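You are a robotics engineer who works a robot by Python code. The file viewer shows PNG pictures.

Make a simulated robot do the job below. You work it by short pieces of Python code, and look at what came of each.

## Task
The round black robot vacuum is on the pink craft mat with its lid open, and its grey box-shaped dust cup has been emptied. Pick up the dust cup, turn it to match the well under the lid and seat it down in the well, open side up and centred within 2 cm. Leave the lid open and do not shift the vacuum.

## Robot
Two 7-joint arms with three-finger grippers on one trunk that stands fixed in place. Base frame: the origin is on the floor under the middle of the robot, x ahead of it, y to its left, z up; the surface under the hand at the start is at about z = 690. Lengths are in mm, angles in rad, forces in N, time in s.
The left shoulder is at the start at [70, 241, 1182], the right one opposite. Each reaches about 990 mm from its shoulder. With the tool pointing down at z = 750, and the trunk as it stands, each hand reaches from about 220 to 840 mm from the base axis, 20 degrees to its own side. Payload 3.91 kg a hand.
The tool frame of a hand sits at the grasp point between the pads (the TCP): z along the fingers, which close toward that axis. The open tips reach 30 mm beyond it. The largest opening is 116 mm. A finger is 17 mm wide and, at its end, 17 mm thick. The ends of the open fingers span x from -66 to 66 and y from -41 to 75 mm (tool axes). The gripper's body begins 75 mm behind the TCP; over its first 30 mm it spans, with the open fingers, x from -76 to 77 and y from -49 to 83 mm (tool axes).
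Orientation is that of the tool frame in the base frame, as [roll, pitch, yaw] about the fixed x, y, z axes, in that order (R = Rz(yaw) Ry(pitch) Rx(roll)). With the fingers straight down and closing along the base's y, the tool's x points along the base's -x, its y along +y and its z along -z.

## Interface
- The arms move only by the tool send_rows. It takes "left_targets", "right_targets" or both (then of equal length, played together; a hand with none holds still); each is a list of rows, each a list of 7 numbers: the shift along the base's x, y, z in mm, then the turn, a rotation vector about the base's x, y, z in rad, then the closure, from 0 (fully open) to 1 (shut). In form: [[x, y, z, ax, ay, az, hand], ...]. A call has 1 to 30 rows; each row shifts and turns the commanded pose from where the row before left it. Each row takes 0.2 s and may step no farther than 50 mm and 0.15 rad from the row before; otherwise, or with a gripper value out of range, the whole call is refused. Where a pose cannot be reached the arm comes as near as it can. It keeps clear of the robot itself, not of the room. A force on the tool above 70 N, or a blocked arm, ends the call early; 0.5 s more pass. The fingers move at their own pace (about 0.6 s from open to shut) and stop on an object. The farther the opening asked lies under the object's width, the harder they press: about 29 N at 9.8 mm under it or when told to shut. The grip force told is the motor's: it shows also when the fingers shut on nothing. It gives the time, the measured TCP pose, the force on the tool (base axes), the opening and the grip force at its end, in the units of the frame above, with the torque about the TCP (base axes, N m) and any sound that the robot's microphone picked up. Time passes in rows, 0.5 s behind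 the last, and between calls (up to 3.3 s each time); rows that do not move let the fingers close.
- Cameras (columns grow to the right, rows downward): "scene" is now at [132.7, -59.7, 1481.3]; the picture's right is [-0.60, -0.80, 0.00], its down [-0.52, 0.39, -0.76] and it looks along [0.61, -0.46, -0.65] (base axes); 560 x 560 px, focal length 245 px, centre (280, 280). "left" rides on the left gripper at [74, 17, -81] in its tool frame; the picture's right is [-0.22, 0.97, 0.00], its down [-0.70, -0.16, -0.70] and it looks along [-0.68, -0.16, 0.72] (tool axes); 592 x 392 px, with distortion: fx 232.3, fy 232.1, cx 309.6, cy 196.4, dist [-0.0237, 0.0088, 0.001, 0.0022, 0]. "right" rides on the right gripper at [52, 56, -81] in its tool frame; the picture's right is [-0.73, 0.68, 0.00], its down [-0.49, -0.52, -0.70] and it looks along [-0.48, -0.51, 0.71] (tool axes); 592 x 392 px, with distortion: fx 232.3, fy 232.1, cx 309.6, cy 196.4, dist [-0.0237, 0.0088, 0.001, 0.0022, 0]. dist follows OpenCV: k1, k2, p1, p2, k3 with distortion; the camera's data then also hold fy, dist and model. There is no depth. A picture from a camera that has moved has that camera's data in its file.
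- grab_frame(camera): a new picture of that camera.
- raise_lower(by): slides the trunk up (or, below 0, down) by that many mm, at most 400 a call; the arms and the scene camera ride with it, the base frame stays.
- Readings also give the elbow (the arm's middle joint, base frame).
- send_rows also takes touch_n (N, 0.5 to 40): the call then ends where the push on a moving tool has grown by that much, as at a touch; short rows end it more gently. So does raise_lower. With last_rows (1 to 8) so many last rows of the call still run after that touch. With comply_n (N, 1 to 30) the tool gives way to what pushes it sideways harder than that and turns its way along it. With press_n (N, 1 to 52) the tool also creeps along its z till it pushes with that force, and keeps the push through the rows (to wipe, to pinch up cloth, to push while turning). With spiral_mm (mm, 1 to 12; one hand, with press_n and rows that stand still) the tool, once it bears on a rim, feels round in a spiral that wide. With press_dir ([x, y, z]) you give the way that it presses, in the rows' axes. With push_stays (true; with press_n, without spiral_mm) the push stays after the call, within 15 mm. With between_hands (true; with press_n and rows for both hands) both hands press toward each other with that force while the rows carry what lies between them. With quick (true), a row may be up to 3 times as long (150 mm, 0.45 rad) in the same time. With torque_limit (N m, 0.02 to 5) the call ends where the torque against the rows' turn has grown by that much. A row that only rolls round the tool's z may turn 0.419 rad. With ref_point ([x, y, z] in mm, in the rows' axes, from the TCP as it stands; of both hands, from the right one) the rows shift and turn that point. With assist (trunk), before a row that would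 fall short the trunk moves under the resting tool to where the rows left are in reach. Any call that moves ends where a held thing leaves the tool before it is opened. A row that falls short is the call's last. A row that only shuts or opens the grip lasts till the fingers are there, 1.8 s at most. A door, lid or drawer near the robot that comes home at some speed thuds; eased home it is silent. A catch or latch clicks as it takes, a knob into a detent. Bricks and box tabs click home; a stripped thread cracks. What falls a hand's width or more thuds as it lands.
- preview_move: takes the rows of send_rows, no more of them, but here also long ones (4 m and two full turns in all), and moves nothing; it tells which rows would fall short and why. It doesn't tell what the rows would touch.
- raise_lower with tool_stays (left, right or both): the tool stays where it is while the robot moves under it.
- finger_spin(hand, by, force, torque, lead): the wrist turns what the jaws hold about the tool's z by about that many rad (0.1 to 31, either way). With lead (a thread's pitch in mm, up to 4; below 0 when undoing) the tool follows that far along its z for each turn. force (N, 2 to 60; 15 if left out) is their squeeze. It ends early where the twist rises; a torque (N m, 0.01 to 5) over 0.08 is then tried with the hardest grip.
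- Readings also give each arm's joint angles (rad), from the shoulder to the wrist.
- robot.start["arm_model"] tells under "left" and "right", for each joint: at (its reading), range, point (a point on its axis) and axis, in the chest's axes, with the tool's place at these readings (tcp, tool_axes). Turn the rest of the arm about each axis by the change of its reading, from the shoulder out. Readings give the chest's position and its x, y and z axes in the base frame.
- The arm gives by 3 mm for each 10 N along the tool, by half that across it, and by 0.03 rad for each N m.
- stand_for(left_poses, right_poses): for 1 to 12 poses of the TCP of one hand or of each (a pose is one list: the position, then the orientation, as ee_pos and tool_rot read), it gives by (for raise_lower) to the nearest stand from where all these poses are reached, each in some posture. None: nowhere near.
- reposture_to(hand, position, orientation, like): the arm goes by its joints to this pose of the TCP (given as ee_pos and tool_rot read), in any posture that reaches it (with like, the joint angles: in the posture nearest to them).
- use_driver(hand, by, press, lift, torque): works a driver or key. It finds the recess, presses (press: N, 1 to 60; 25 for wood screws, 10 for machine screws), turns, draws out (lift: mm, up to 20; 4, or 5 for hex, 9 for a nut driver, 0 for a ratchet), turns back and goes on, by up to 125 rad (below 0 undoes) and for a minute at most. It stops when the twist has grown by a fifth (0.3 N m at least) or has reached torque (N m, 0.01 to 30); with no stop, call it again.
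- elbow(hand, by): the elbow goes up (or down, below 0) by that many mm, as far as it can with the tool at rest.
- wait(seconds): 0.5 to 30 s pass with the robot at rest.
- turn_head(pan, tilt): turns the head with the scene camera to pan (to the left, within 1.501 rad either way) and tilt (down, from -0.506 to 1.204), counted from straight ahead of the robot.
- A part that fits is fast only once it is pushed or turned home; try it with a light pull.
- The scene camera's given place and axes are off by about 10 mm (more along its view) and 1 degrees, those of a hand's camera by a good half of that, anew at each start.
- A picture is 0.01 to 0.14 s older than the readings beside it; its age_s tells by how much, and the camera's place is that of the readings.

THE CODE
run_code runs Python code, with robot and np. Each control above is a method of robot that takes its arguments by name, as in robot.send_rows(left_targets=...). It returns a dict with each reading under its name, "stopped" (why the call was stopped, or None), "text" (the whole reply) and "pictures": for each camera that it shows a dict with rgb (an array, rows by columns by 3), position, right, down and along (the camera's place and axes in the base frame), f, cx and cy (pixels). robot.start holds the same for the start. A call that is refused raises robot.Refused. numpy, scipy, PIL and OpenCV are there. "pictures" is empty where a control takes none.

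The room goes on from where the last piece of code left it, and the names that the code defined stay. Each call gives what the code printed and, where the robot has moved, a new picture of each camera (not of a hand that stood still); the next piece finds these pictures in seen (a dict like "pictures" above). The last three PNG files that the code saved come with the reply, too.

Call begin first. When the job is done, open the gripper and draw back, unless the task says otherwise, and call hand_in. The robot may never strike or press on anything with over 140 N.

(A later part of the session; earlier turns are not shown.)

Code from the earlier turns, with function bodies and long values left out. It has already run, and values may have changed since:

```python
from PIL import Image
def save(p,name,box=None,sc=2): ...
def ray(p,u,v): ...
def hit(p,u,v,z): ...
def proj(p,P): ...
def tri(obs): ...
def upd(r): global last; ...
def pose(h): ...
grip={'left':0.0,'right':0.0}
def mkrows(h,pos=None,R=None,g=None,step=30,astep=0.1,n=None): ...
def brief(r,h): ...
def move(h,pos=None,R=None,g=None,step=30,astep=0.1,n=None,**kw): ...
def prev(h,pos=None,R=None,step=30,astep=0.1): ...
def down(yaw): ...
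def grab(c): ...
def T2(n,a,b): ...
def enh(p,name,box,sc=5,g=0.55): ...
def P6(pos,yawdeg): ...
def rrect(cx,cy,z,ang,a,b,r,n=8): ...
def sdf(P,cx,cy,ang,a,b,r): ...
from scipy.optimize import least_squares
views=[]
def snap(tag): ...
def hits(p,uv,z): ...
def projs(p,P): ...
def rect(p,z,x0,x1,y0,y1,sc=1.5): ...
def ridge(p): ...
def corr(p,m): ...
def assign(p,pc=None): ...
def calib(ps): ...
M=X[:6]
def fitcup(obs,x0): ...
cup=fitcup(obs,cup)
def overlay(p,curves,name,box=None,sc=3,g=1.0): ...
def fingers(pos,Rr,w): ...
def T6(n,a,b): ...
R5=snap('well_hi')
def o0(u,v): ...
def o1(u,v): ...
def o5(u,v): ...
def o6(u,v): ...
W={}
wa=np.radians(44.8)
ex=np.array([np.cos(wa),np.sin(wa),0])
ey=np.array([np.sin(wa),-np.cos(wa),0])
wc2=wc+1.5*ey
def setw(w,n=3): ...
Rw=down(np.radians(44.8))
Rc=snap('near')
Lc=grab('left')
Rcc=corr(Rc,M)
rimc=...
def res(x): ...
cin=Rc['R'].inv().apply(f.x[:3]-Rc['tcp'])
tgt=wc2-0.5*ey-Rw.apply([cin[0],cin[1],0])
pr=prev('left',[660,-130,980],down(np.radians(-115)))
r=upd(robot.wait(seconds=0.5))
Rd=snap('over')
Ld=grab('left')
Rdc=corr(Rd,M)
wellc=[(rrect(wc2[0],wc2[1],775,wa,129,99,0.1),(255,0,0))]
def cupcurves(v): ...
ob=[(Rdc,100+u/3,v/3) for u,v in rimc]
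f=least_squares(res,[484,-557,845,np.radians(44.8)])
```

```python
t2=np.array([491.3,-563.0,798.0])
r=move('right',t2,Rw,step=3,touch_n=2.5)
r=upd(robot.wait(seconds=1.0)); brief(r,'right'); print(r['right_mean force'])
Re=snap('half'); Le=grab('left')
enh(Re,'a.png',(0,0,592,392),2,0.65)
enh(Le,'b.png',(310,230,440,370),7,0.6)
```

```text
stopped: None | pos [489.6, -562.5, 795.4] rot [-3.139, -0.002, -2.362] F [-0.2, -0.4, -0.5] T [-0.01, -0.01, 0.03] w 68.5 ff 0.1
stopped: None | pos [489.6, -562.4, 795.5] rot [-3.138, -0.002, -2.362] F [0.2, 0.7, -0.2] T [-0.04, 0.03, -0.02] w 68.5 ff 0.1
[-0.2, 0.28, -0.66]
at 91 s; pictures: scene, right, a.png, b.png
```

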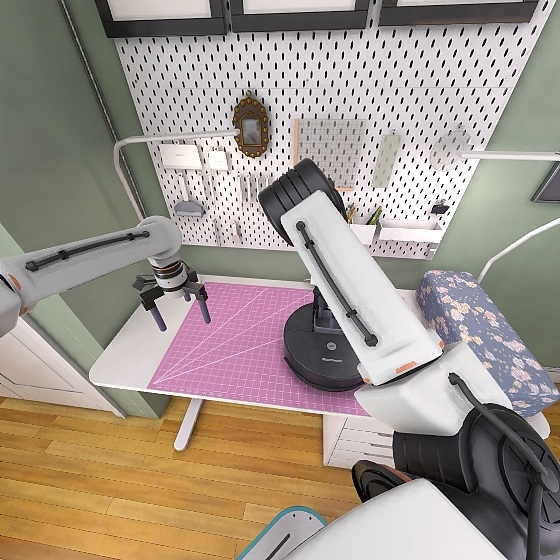

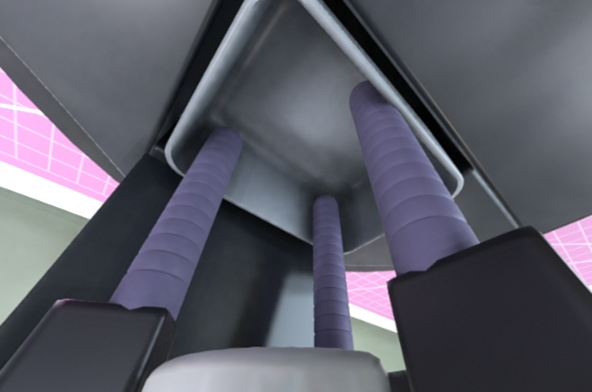

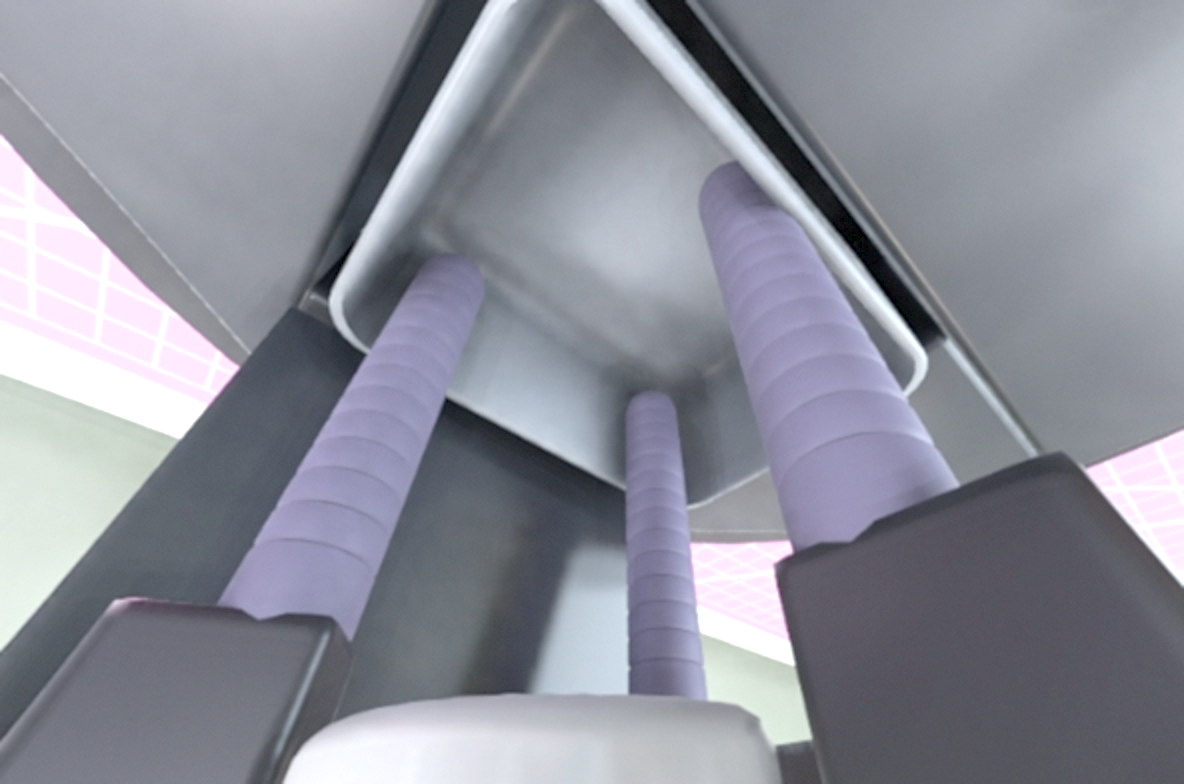

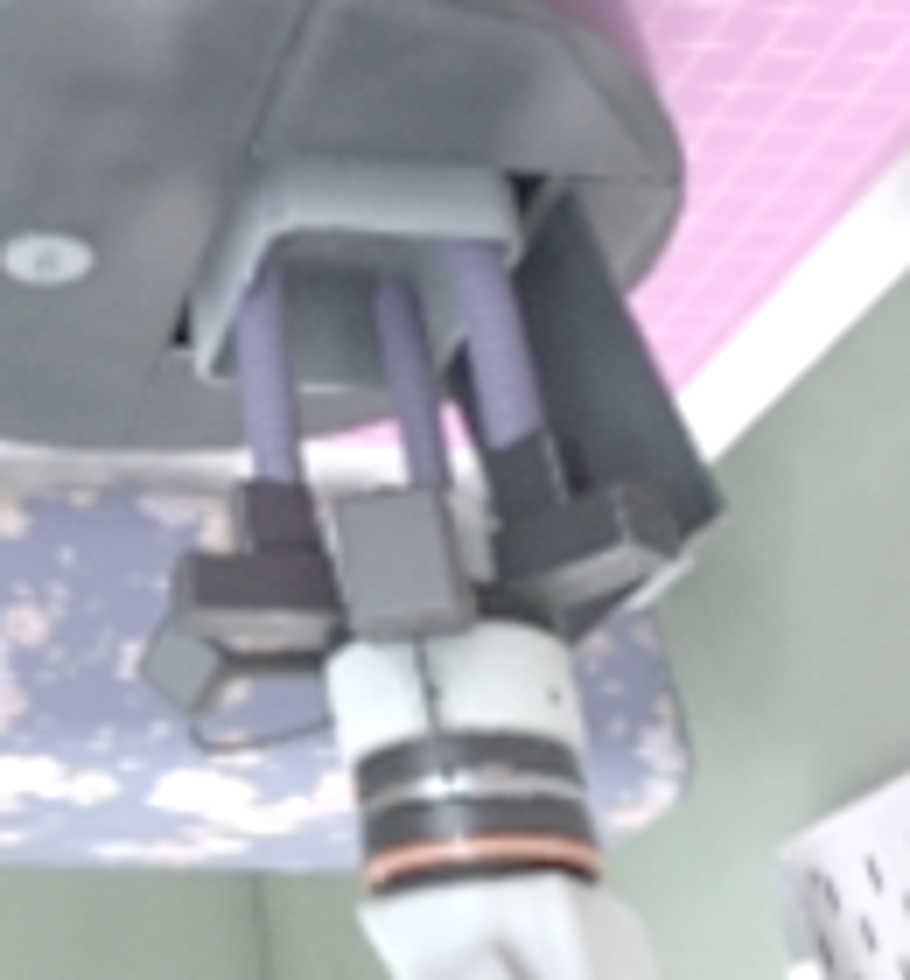

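```python
p0,_=pose('right')
r=move('right',[490.8,-562.6,779],None,step=2,touch_n=2.5)
if not r['stopped']:
    r=upd(robot.send_rows(right_targets=[[0,0,-0.7,0,0,0,grip['right']]]*22,touch_n=2.5)); print(r['text'])
r=upd(robot.wait(seconds=1.0)); brief(r,'right'); print(r['right_mean force'])
Rf=snap('down'); Lf=grab('left')
enh(Rf,'a.png',(0,0,592,392),2,0.65)
enh(Lf,'b.png',(310,230,440,370),7,0.6)
```

```text
stopped: None | pos [491.2, -561.9, 779.9] rot [-3.139, -0.002, -2.362] F [-0.2, 0.4, -1.3] T [0.0, 0.08, 0.0] w 68.5 ff 0.0
t: 99.3
left_ee_pos: [659.4, -131.2, 981.0]
left_tool_rot: [3.135, 0.003, 1.133]
left_force: [-0.3, 0.0, -0.5]
left_ft_torque: [-0.01, -0.02, 0.05]
left_gripper_width: 115.9
left_finger_force: 0.0
left_joint angles: [1.944, -0.115, 1.021, 1.049, -0.489, -1.527, -0.595]
left_elbow: [414.3, 169.8, 1296.8]
right_ee_pos: [492.2, -562.8, 771.7]
right_tool_rot: [-3.14, -0.006, -2.361]
right_force: [-0.3, 0.0, 1.1]
right_ft_torque: [0.04, 0.12, -0.01]
right_gripper_width: 68.5
right_finger_force: 0.0
right_joint angles: [1.967, 0.152, -0.684, 1.679, -2.272, 0.761, 0.773]
right_elbow: [413.5, -315.7, 1299.0]
right joints allow a turn about the tool's z of: [2.443, -4.189]
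trunk travel left (down, up): [-718.0, 122.0]
chest position: [5.4, -1.1, 1180.6]
chest axes: [[1.0, 0.0, -0.0047], [0.0, 1.0, 0.0018], [0.0047, -0.0018, 1.0]]
head pan, tilt: [-0.649, 0.7]
stopped in row 16 (right hand): the force on the tool changed by as much as was asked; the commanded pose now lies on the row's line, as far along as the tool got
stopped: None | pos [492.1, -562.9, 771.7] rot [-3.14, -0.006, -2.361] F [0.9, 0.0, 2.1] T [-0.02, 0.1, 0.01] w 68.5 ff 0.1
[0.21, 0.32, 1.43]
at 101 s; pictures: scene, right, a.png, b.png
```

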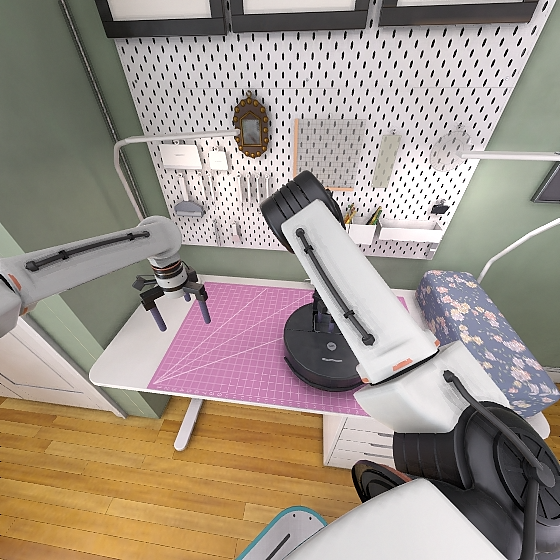

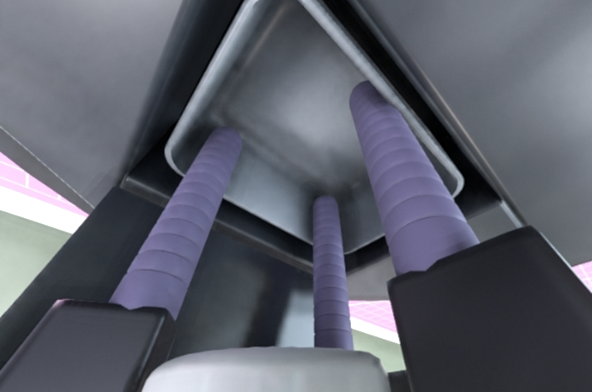

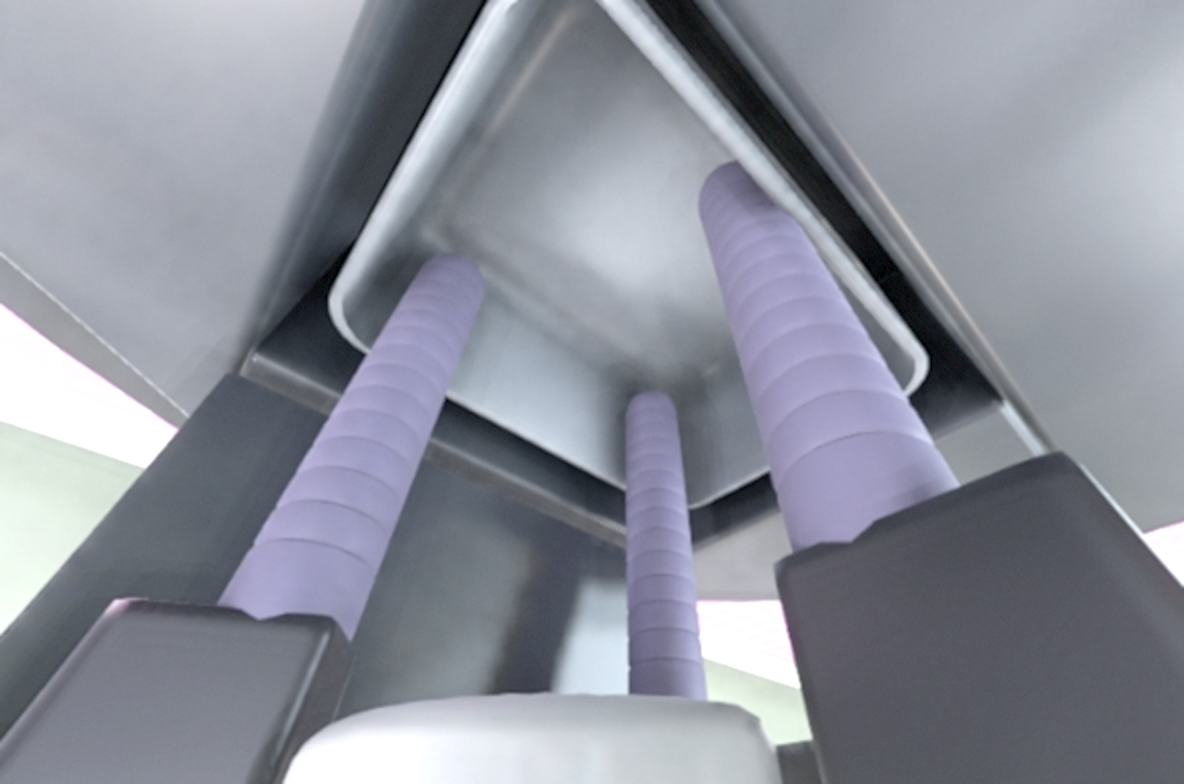

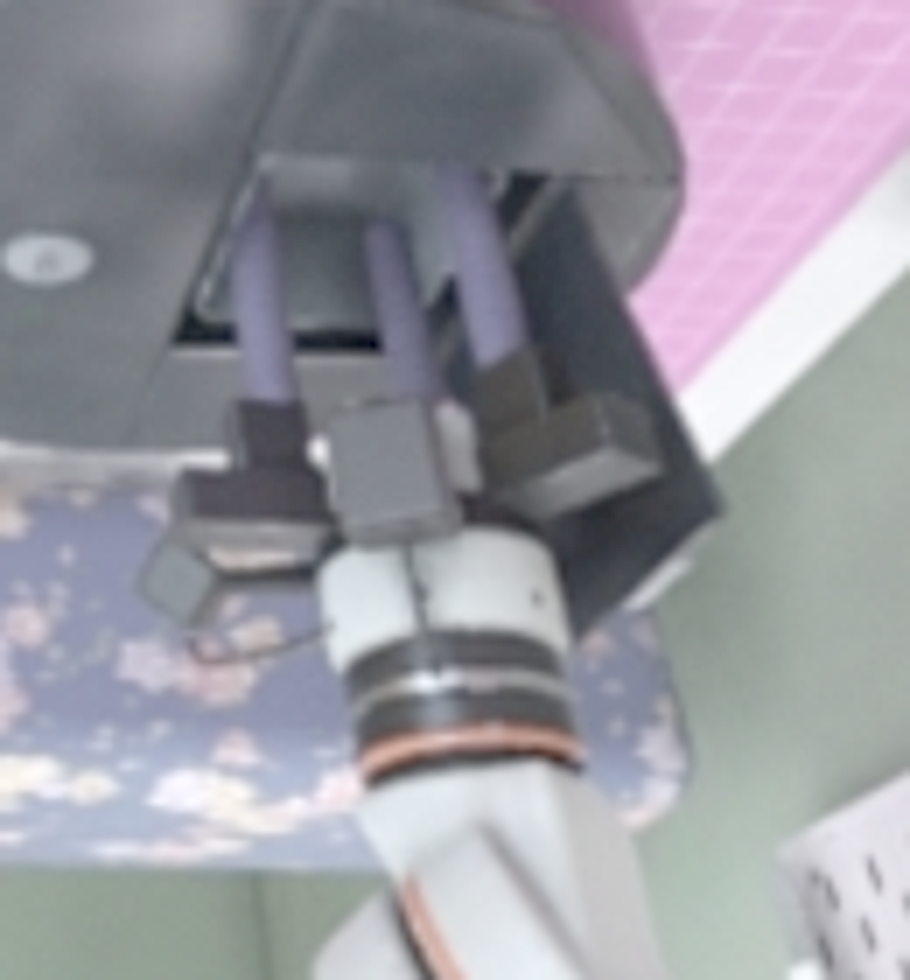

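```python
r=setw(64); r=setw(46)
p0,_=pose('right')
r=move('right',p0+[-1.5,1.5,45],None,step=4,touch_n=3)
if not r['stopped']:
    r=move('right',[457.6,-536.4,950],Rw,step=12)
    r=setw(116,4)
r=upd(robot.wait(seconds=1.0)); brief(r,'right'); print(r['right_mean force'])
Rg_=snap('after'); Lg=grab('left'); Rgc=corr(Rg_,M)
overlay(Rgc,[(rrect(wc2[0],wc2[1],775,wa,129,99,0.1),(255,0,0)),(rrect(wc2[0],wc2[1],771,wa,*cup[4:]),(0,255,0))],'a.png',(160,0,400,240),4,0.7)
Image.fromarray(np.vstack([R5['rgb'],Rg_['rgb']])).resize((888,1176),Image.BICUBIC).save('c.png')
enh(Lg,'b.png',(270,180,440,330),6,0.6)
```

```text
ask 64 stopped: None | pos [491.6, -562.5, 770.5] rot [-3.138, -0.006, -2.361] F [0.1, -0.3, 1.0] T [0.02, 0.02, 0.05] w 63.9 ff 0.1
ask 46 stopped: None | pos [491.8, -562.8, 771.0] rot [-3.14, -0.006, -2.361] F [0.1, -0.3, -0.2] T [-0.03, -0.02, -0.02] w 46.0 ff 0.0
stopped: None | pos [490.8, -560.2, 817.8] rot [-3.14, -0.006, -2.361] F [0.0, 0.1, -0.4] T [-0.01, 0.0, 0.02] w 46.0 ff 0.0
stopped: None | pos [456.1, -538.0, 948.4] rot [-3.138, 0.005, -2.363] F [-0.8, 0.1, -0.6] T [0.01, -0.07, -0.02] w 46.0 ff 0.1
ask 116 stopped: None | pos [457.2, -537.4, 947.8] rot [3.14, 0.006, -2.363] F [-0.6, -0.1, -1.2] T [-0.01, -0.04, -0.01] w 115.9 ff 0.1
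stopped: None | pos [457.2, -537.4, 947.8] rot [3.14, 0.006, -2.363] F [0.6, -0.6, 0.6] T [-0.03, -0.03, 0.05] w 115.9 ff 0.1
[0.15, 0.17, -0.17]
at 114 s; pictures: scene, right, a.png, c.png, b.png
```

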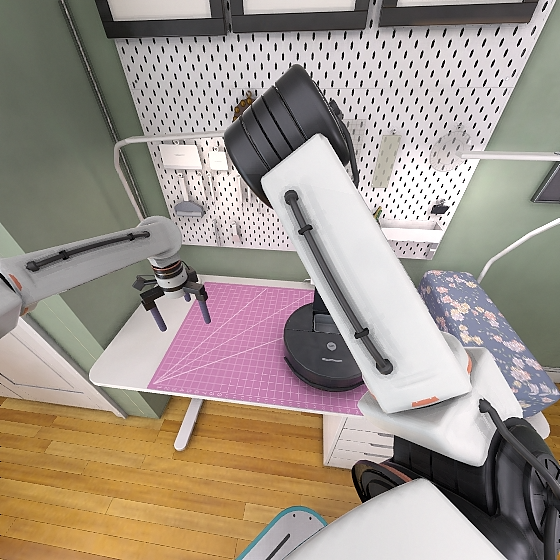

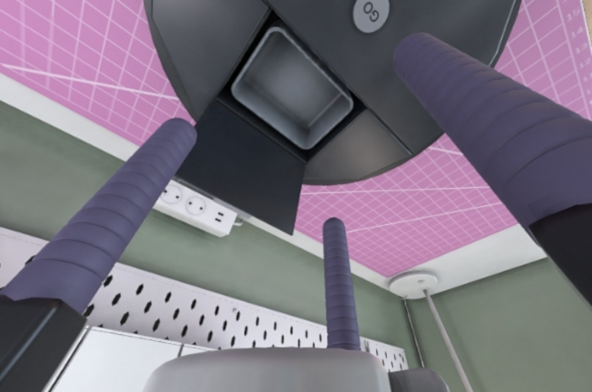

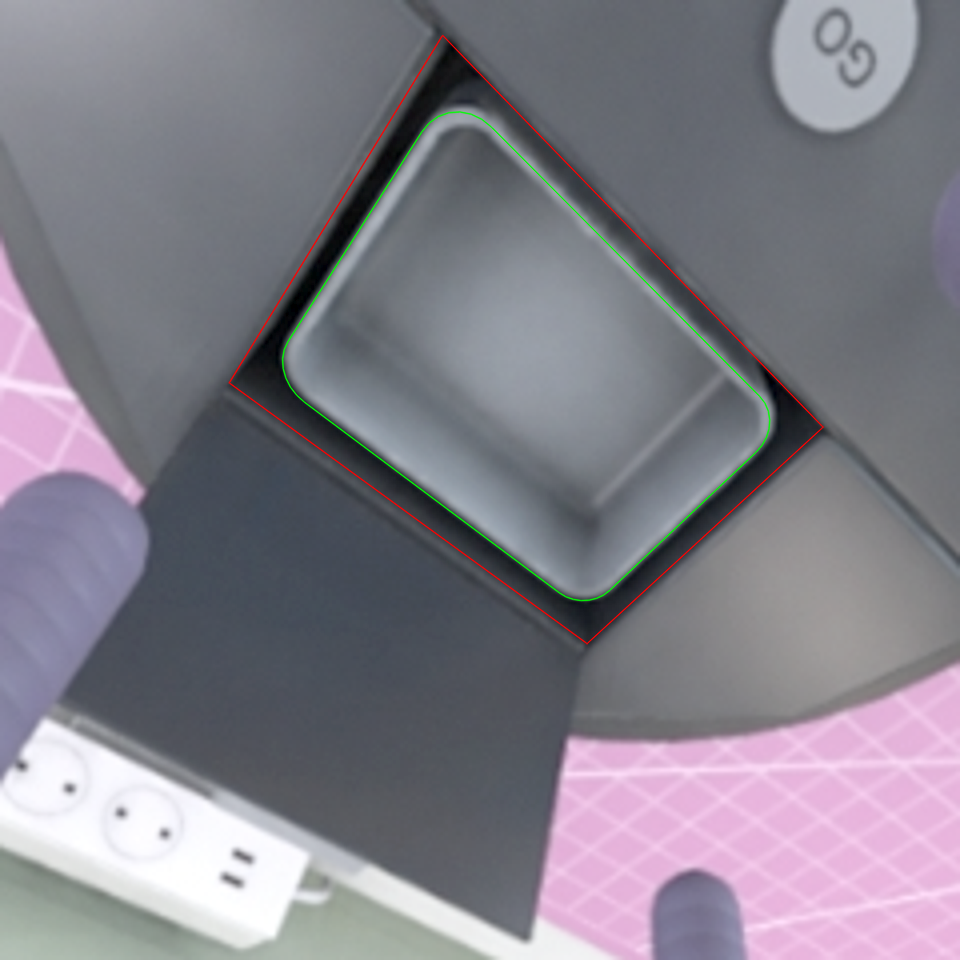

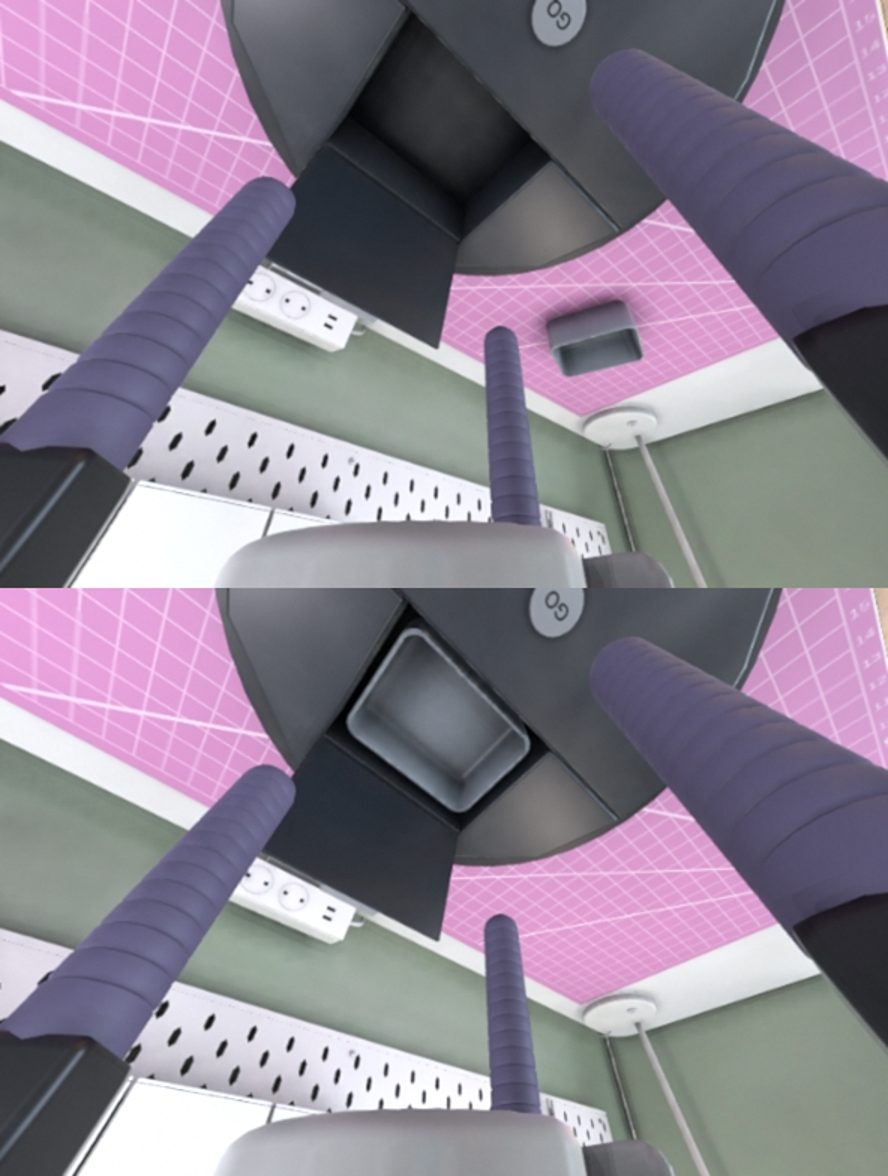

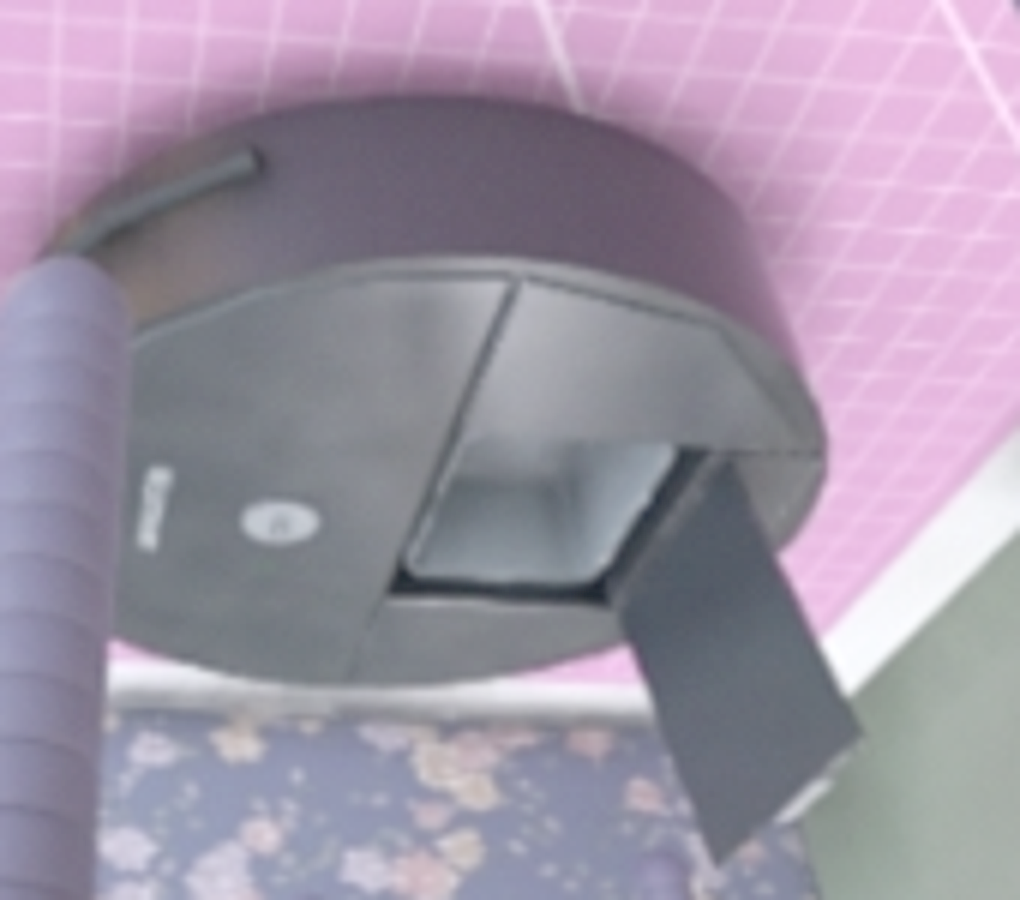

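```python
pr=prev('right',[385,-450,990],down(np.radians(10)))
if 'every row' in pr['text']: r=move('right',[385,-450,990],down(np.radians(10)),step=20)
r=upd(robot.wait(seconds=1.0)); brief(r,'right')
Rz=snap('final'); Rzc=corr(Rz,M)
overlay(Rzc,[(rrect(wc2[0],wc2[1],775,wa,129,99,0.1),(255,0,0)),(np.array([W['lidL'],W['lidR']]),(0,255,255))],'a.png',(170,0,450,280),4,0.75)
```

```text
every row is in reach
stopped: None | pos [384.4, -449.2, 991.4] rot [-3.14, 0.001, -2.964] F [-0.5, 0.3, -0.2] T [0.03, -0.01, -0.04] w 115.9 ff 0.0
stopped: None | pos [384.4, -449.3, 991.4] rot [-3.14, -0.001, -2.963] F [0.2, -0.3, 0.0] T [-0.01, 0.02, 0.02] w 115.9 ff 0.1
at 118 s; pictures: scene, right, a.png
```

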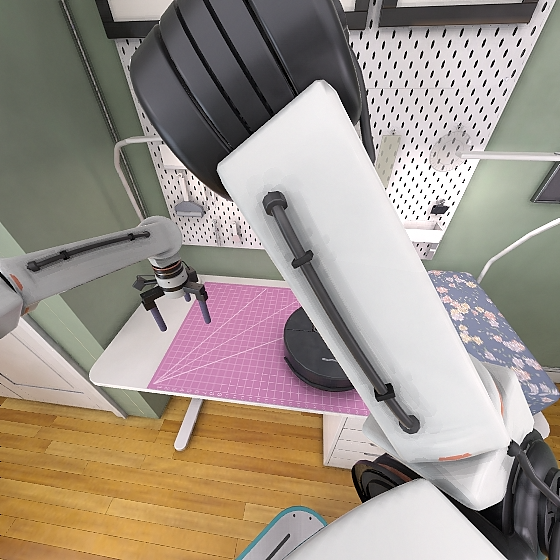

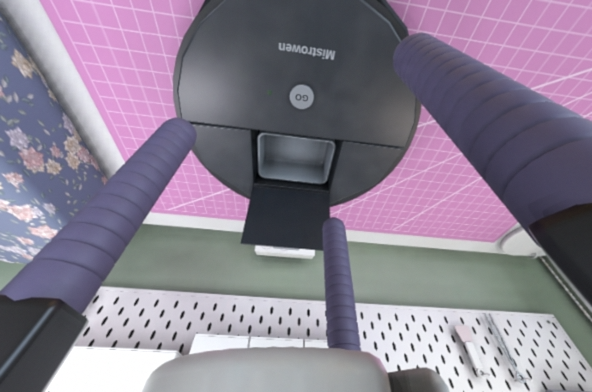

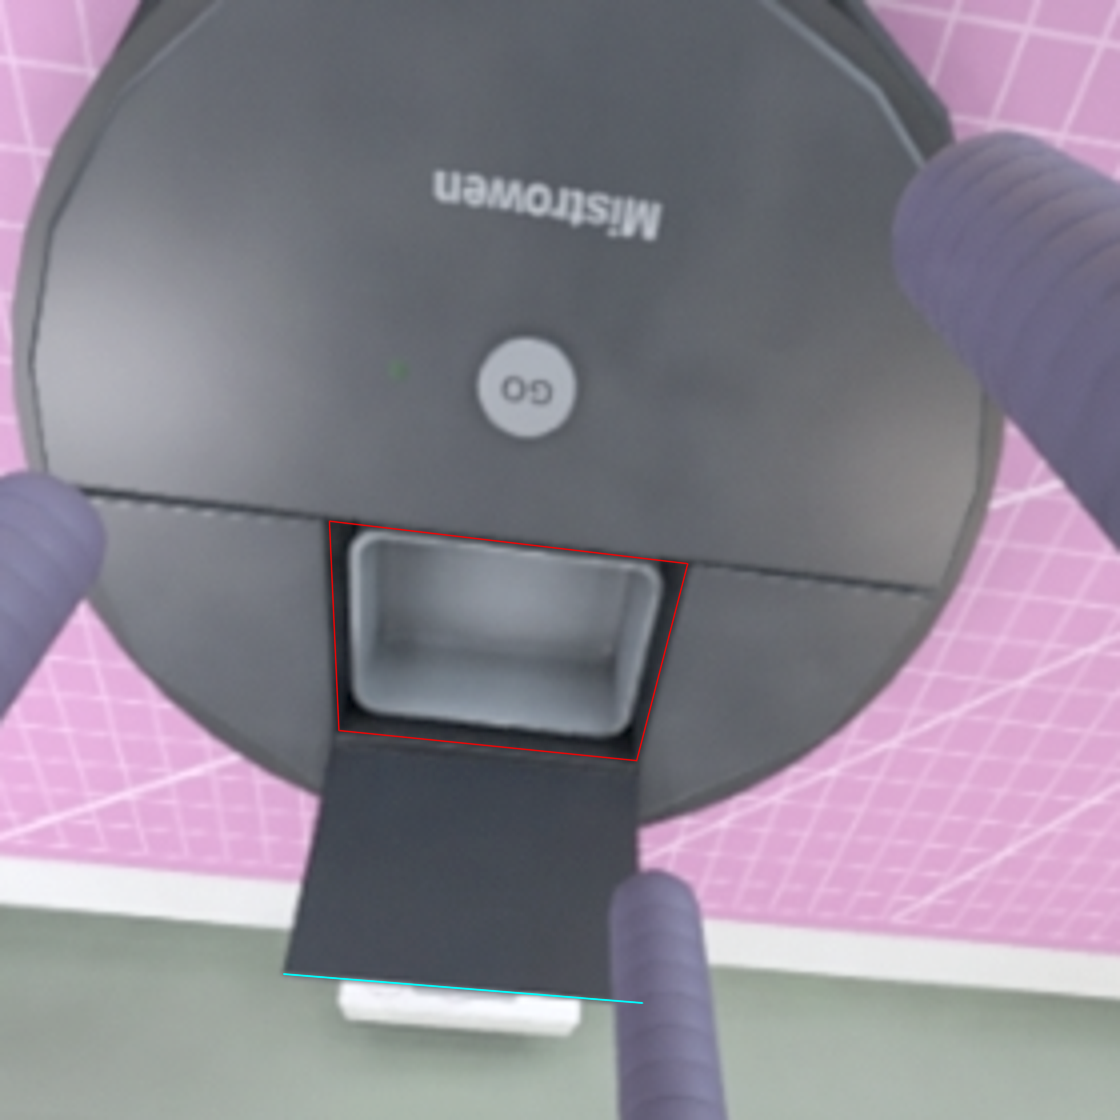

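Request:
hand_in()

```text
Handed in.
```

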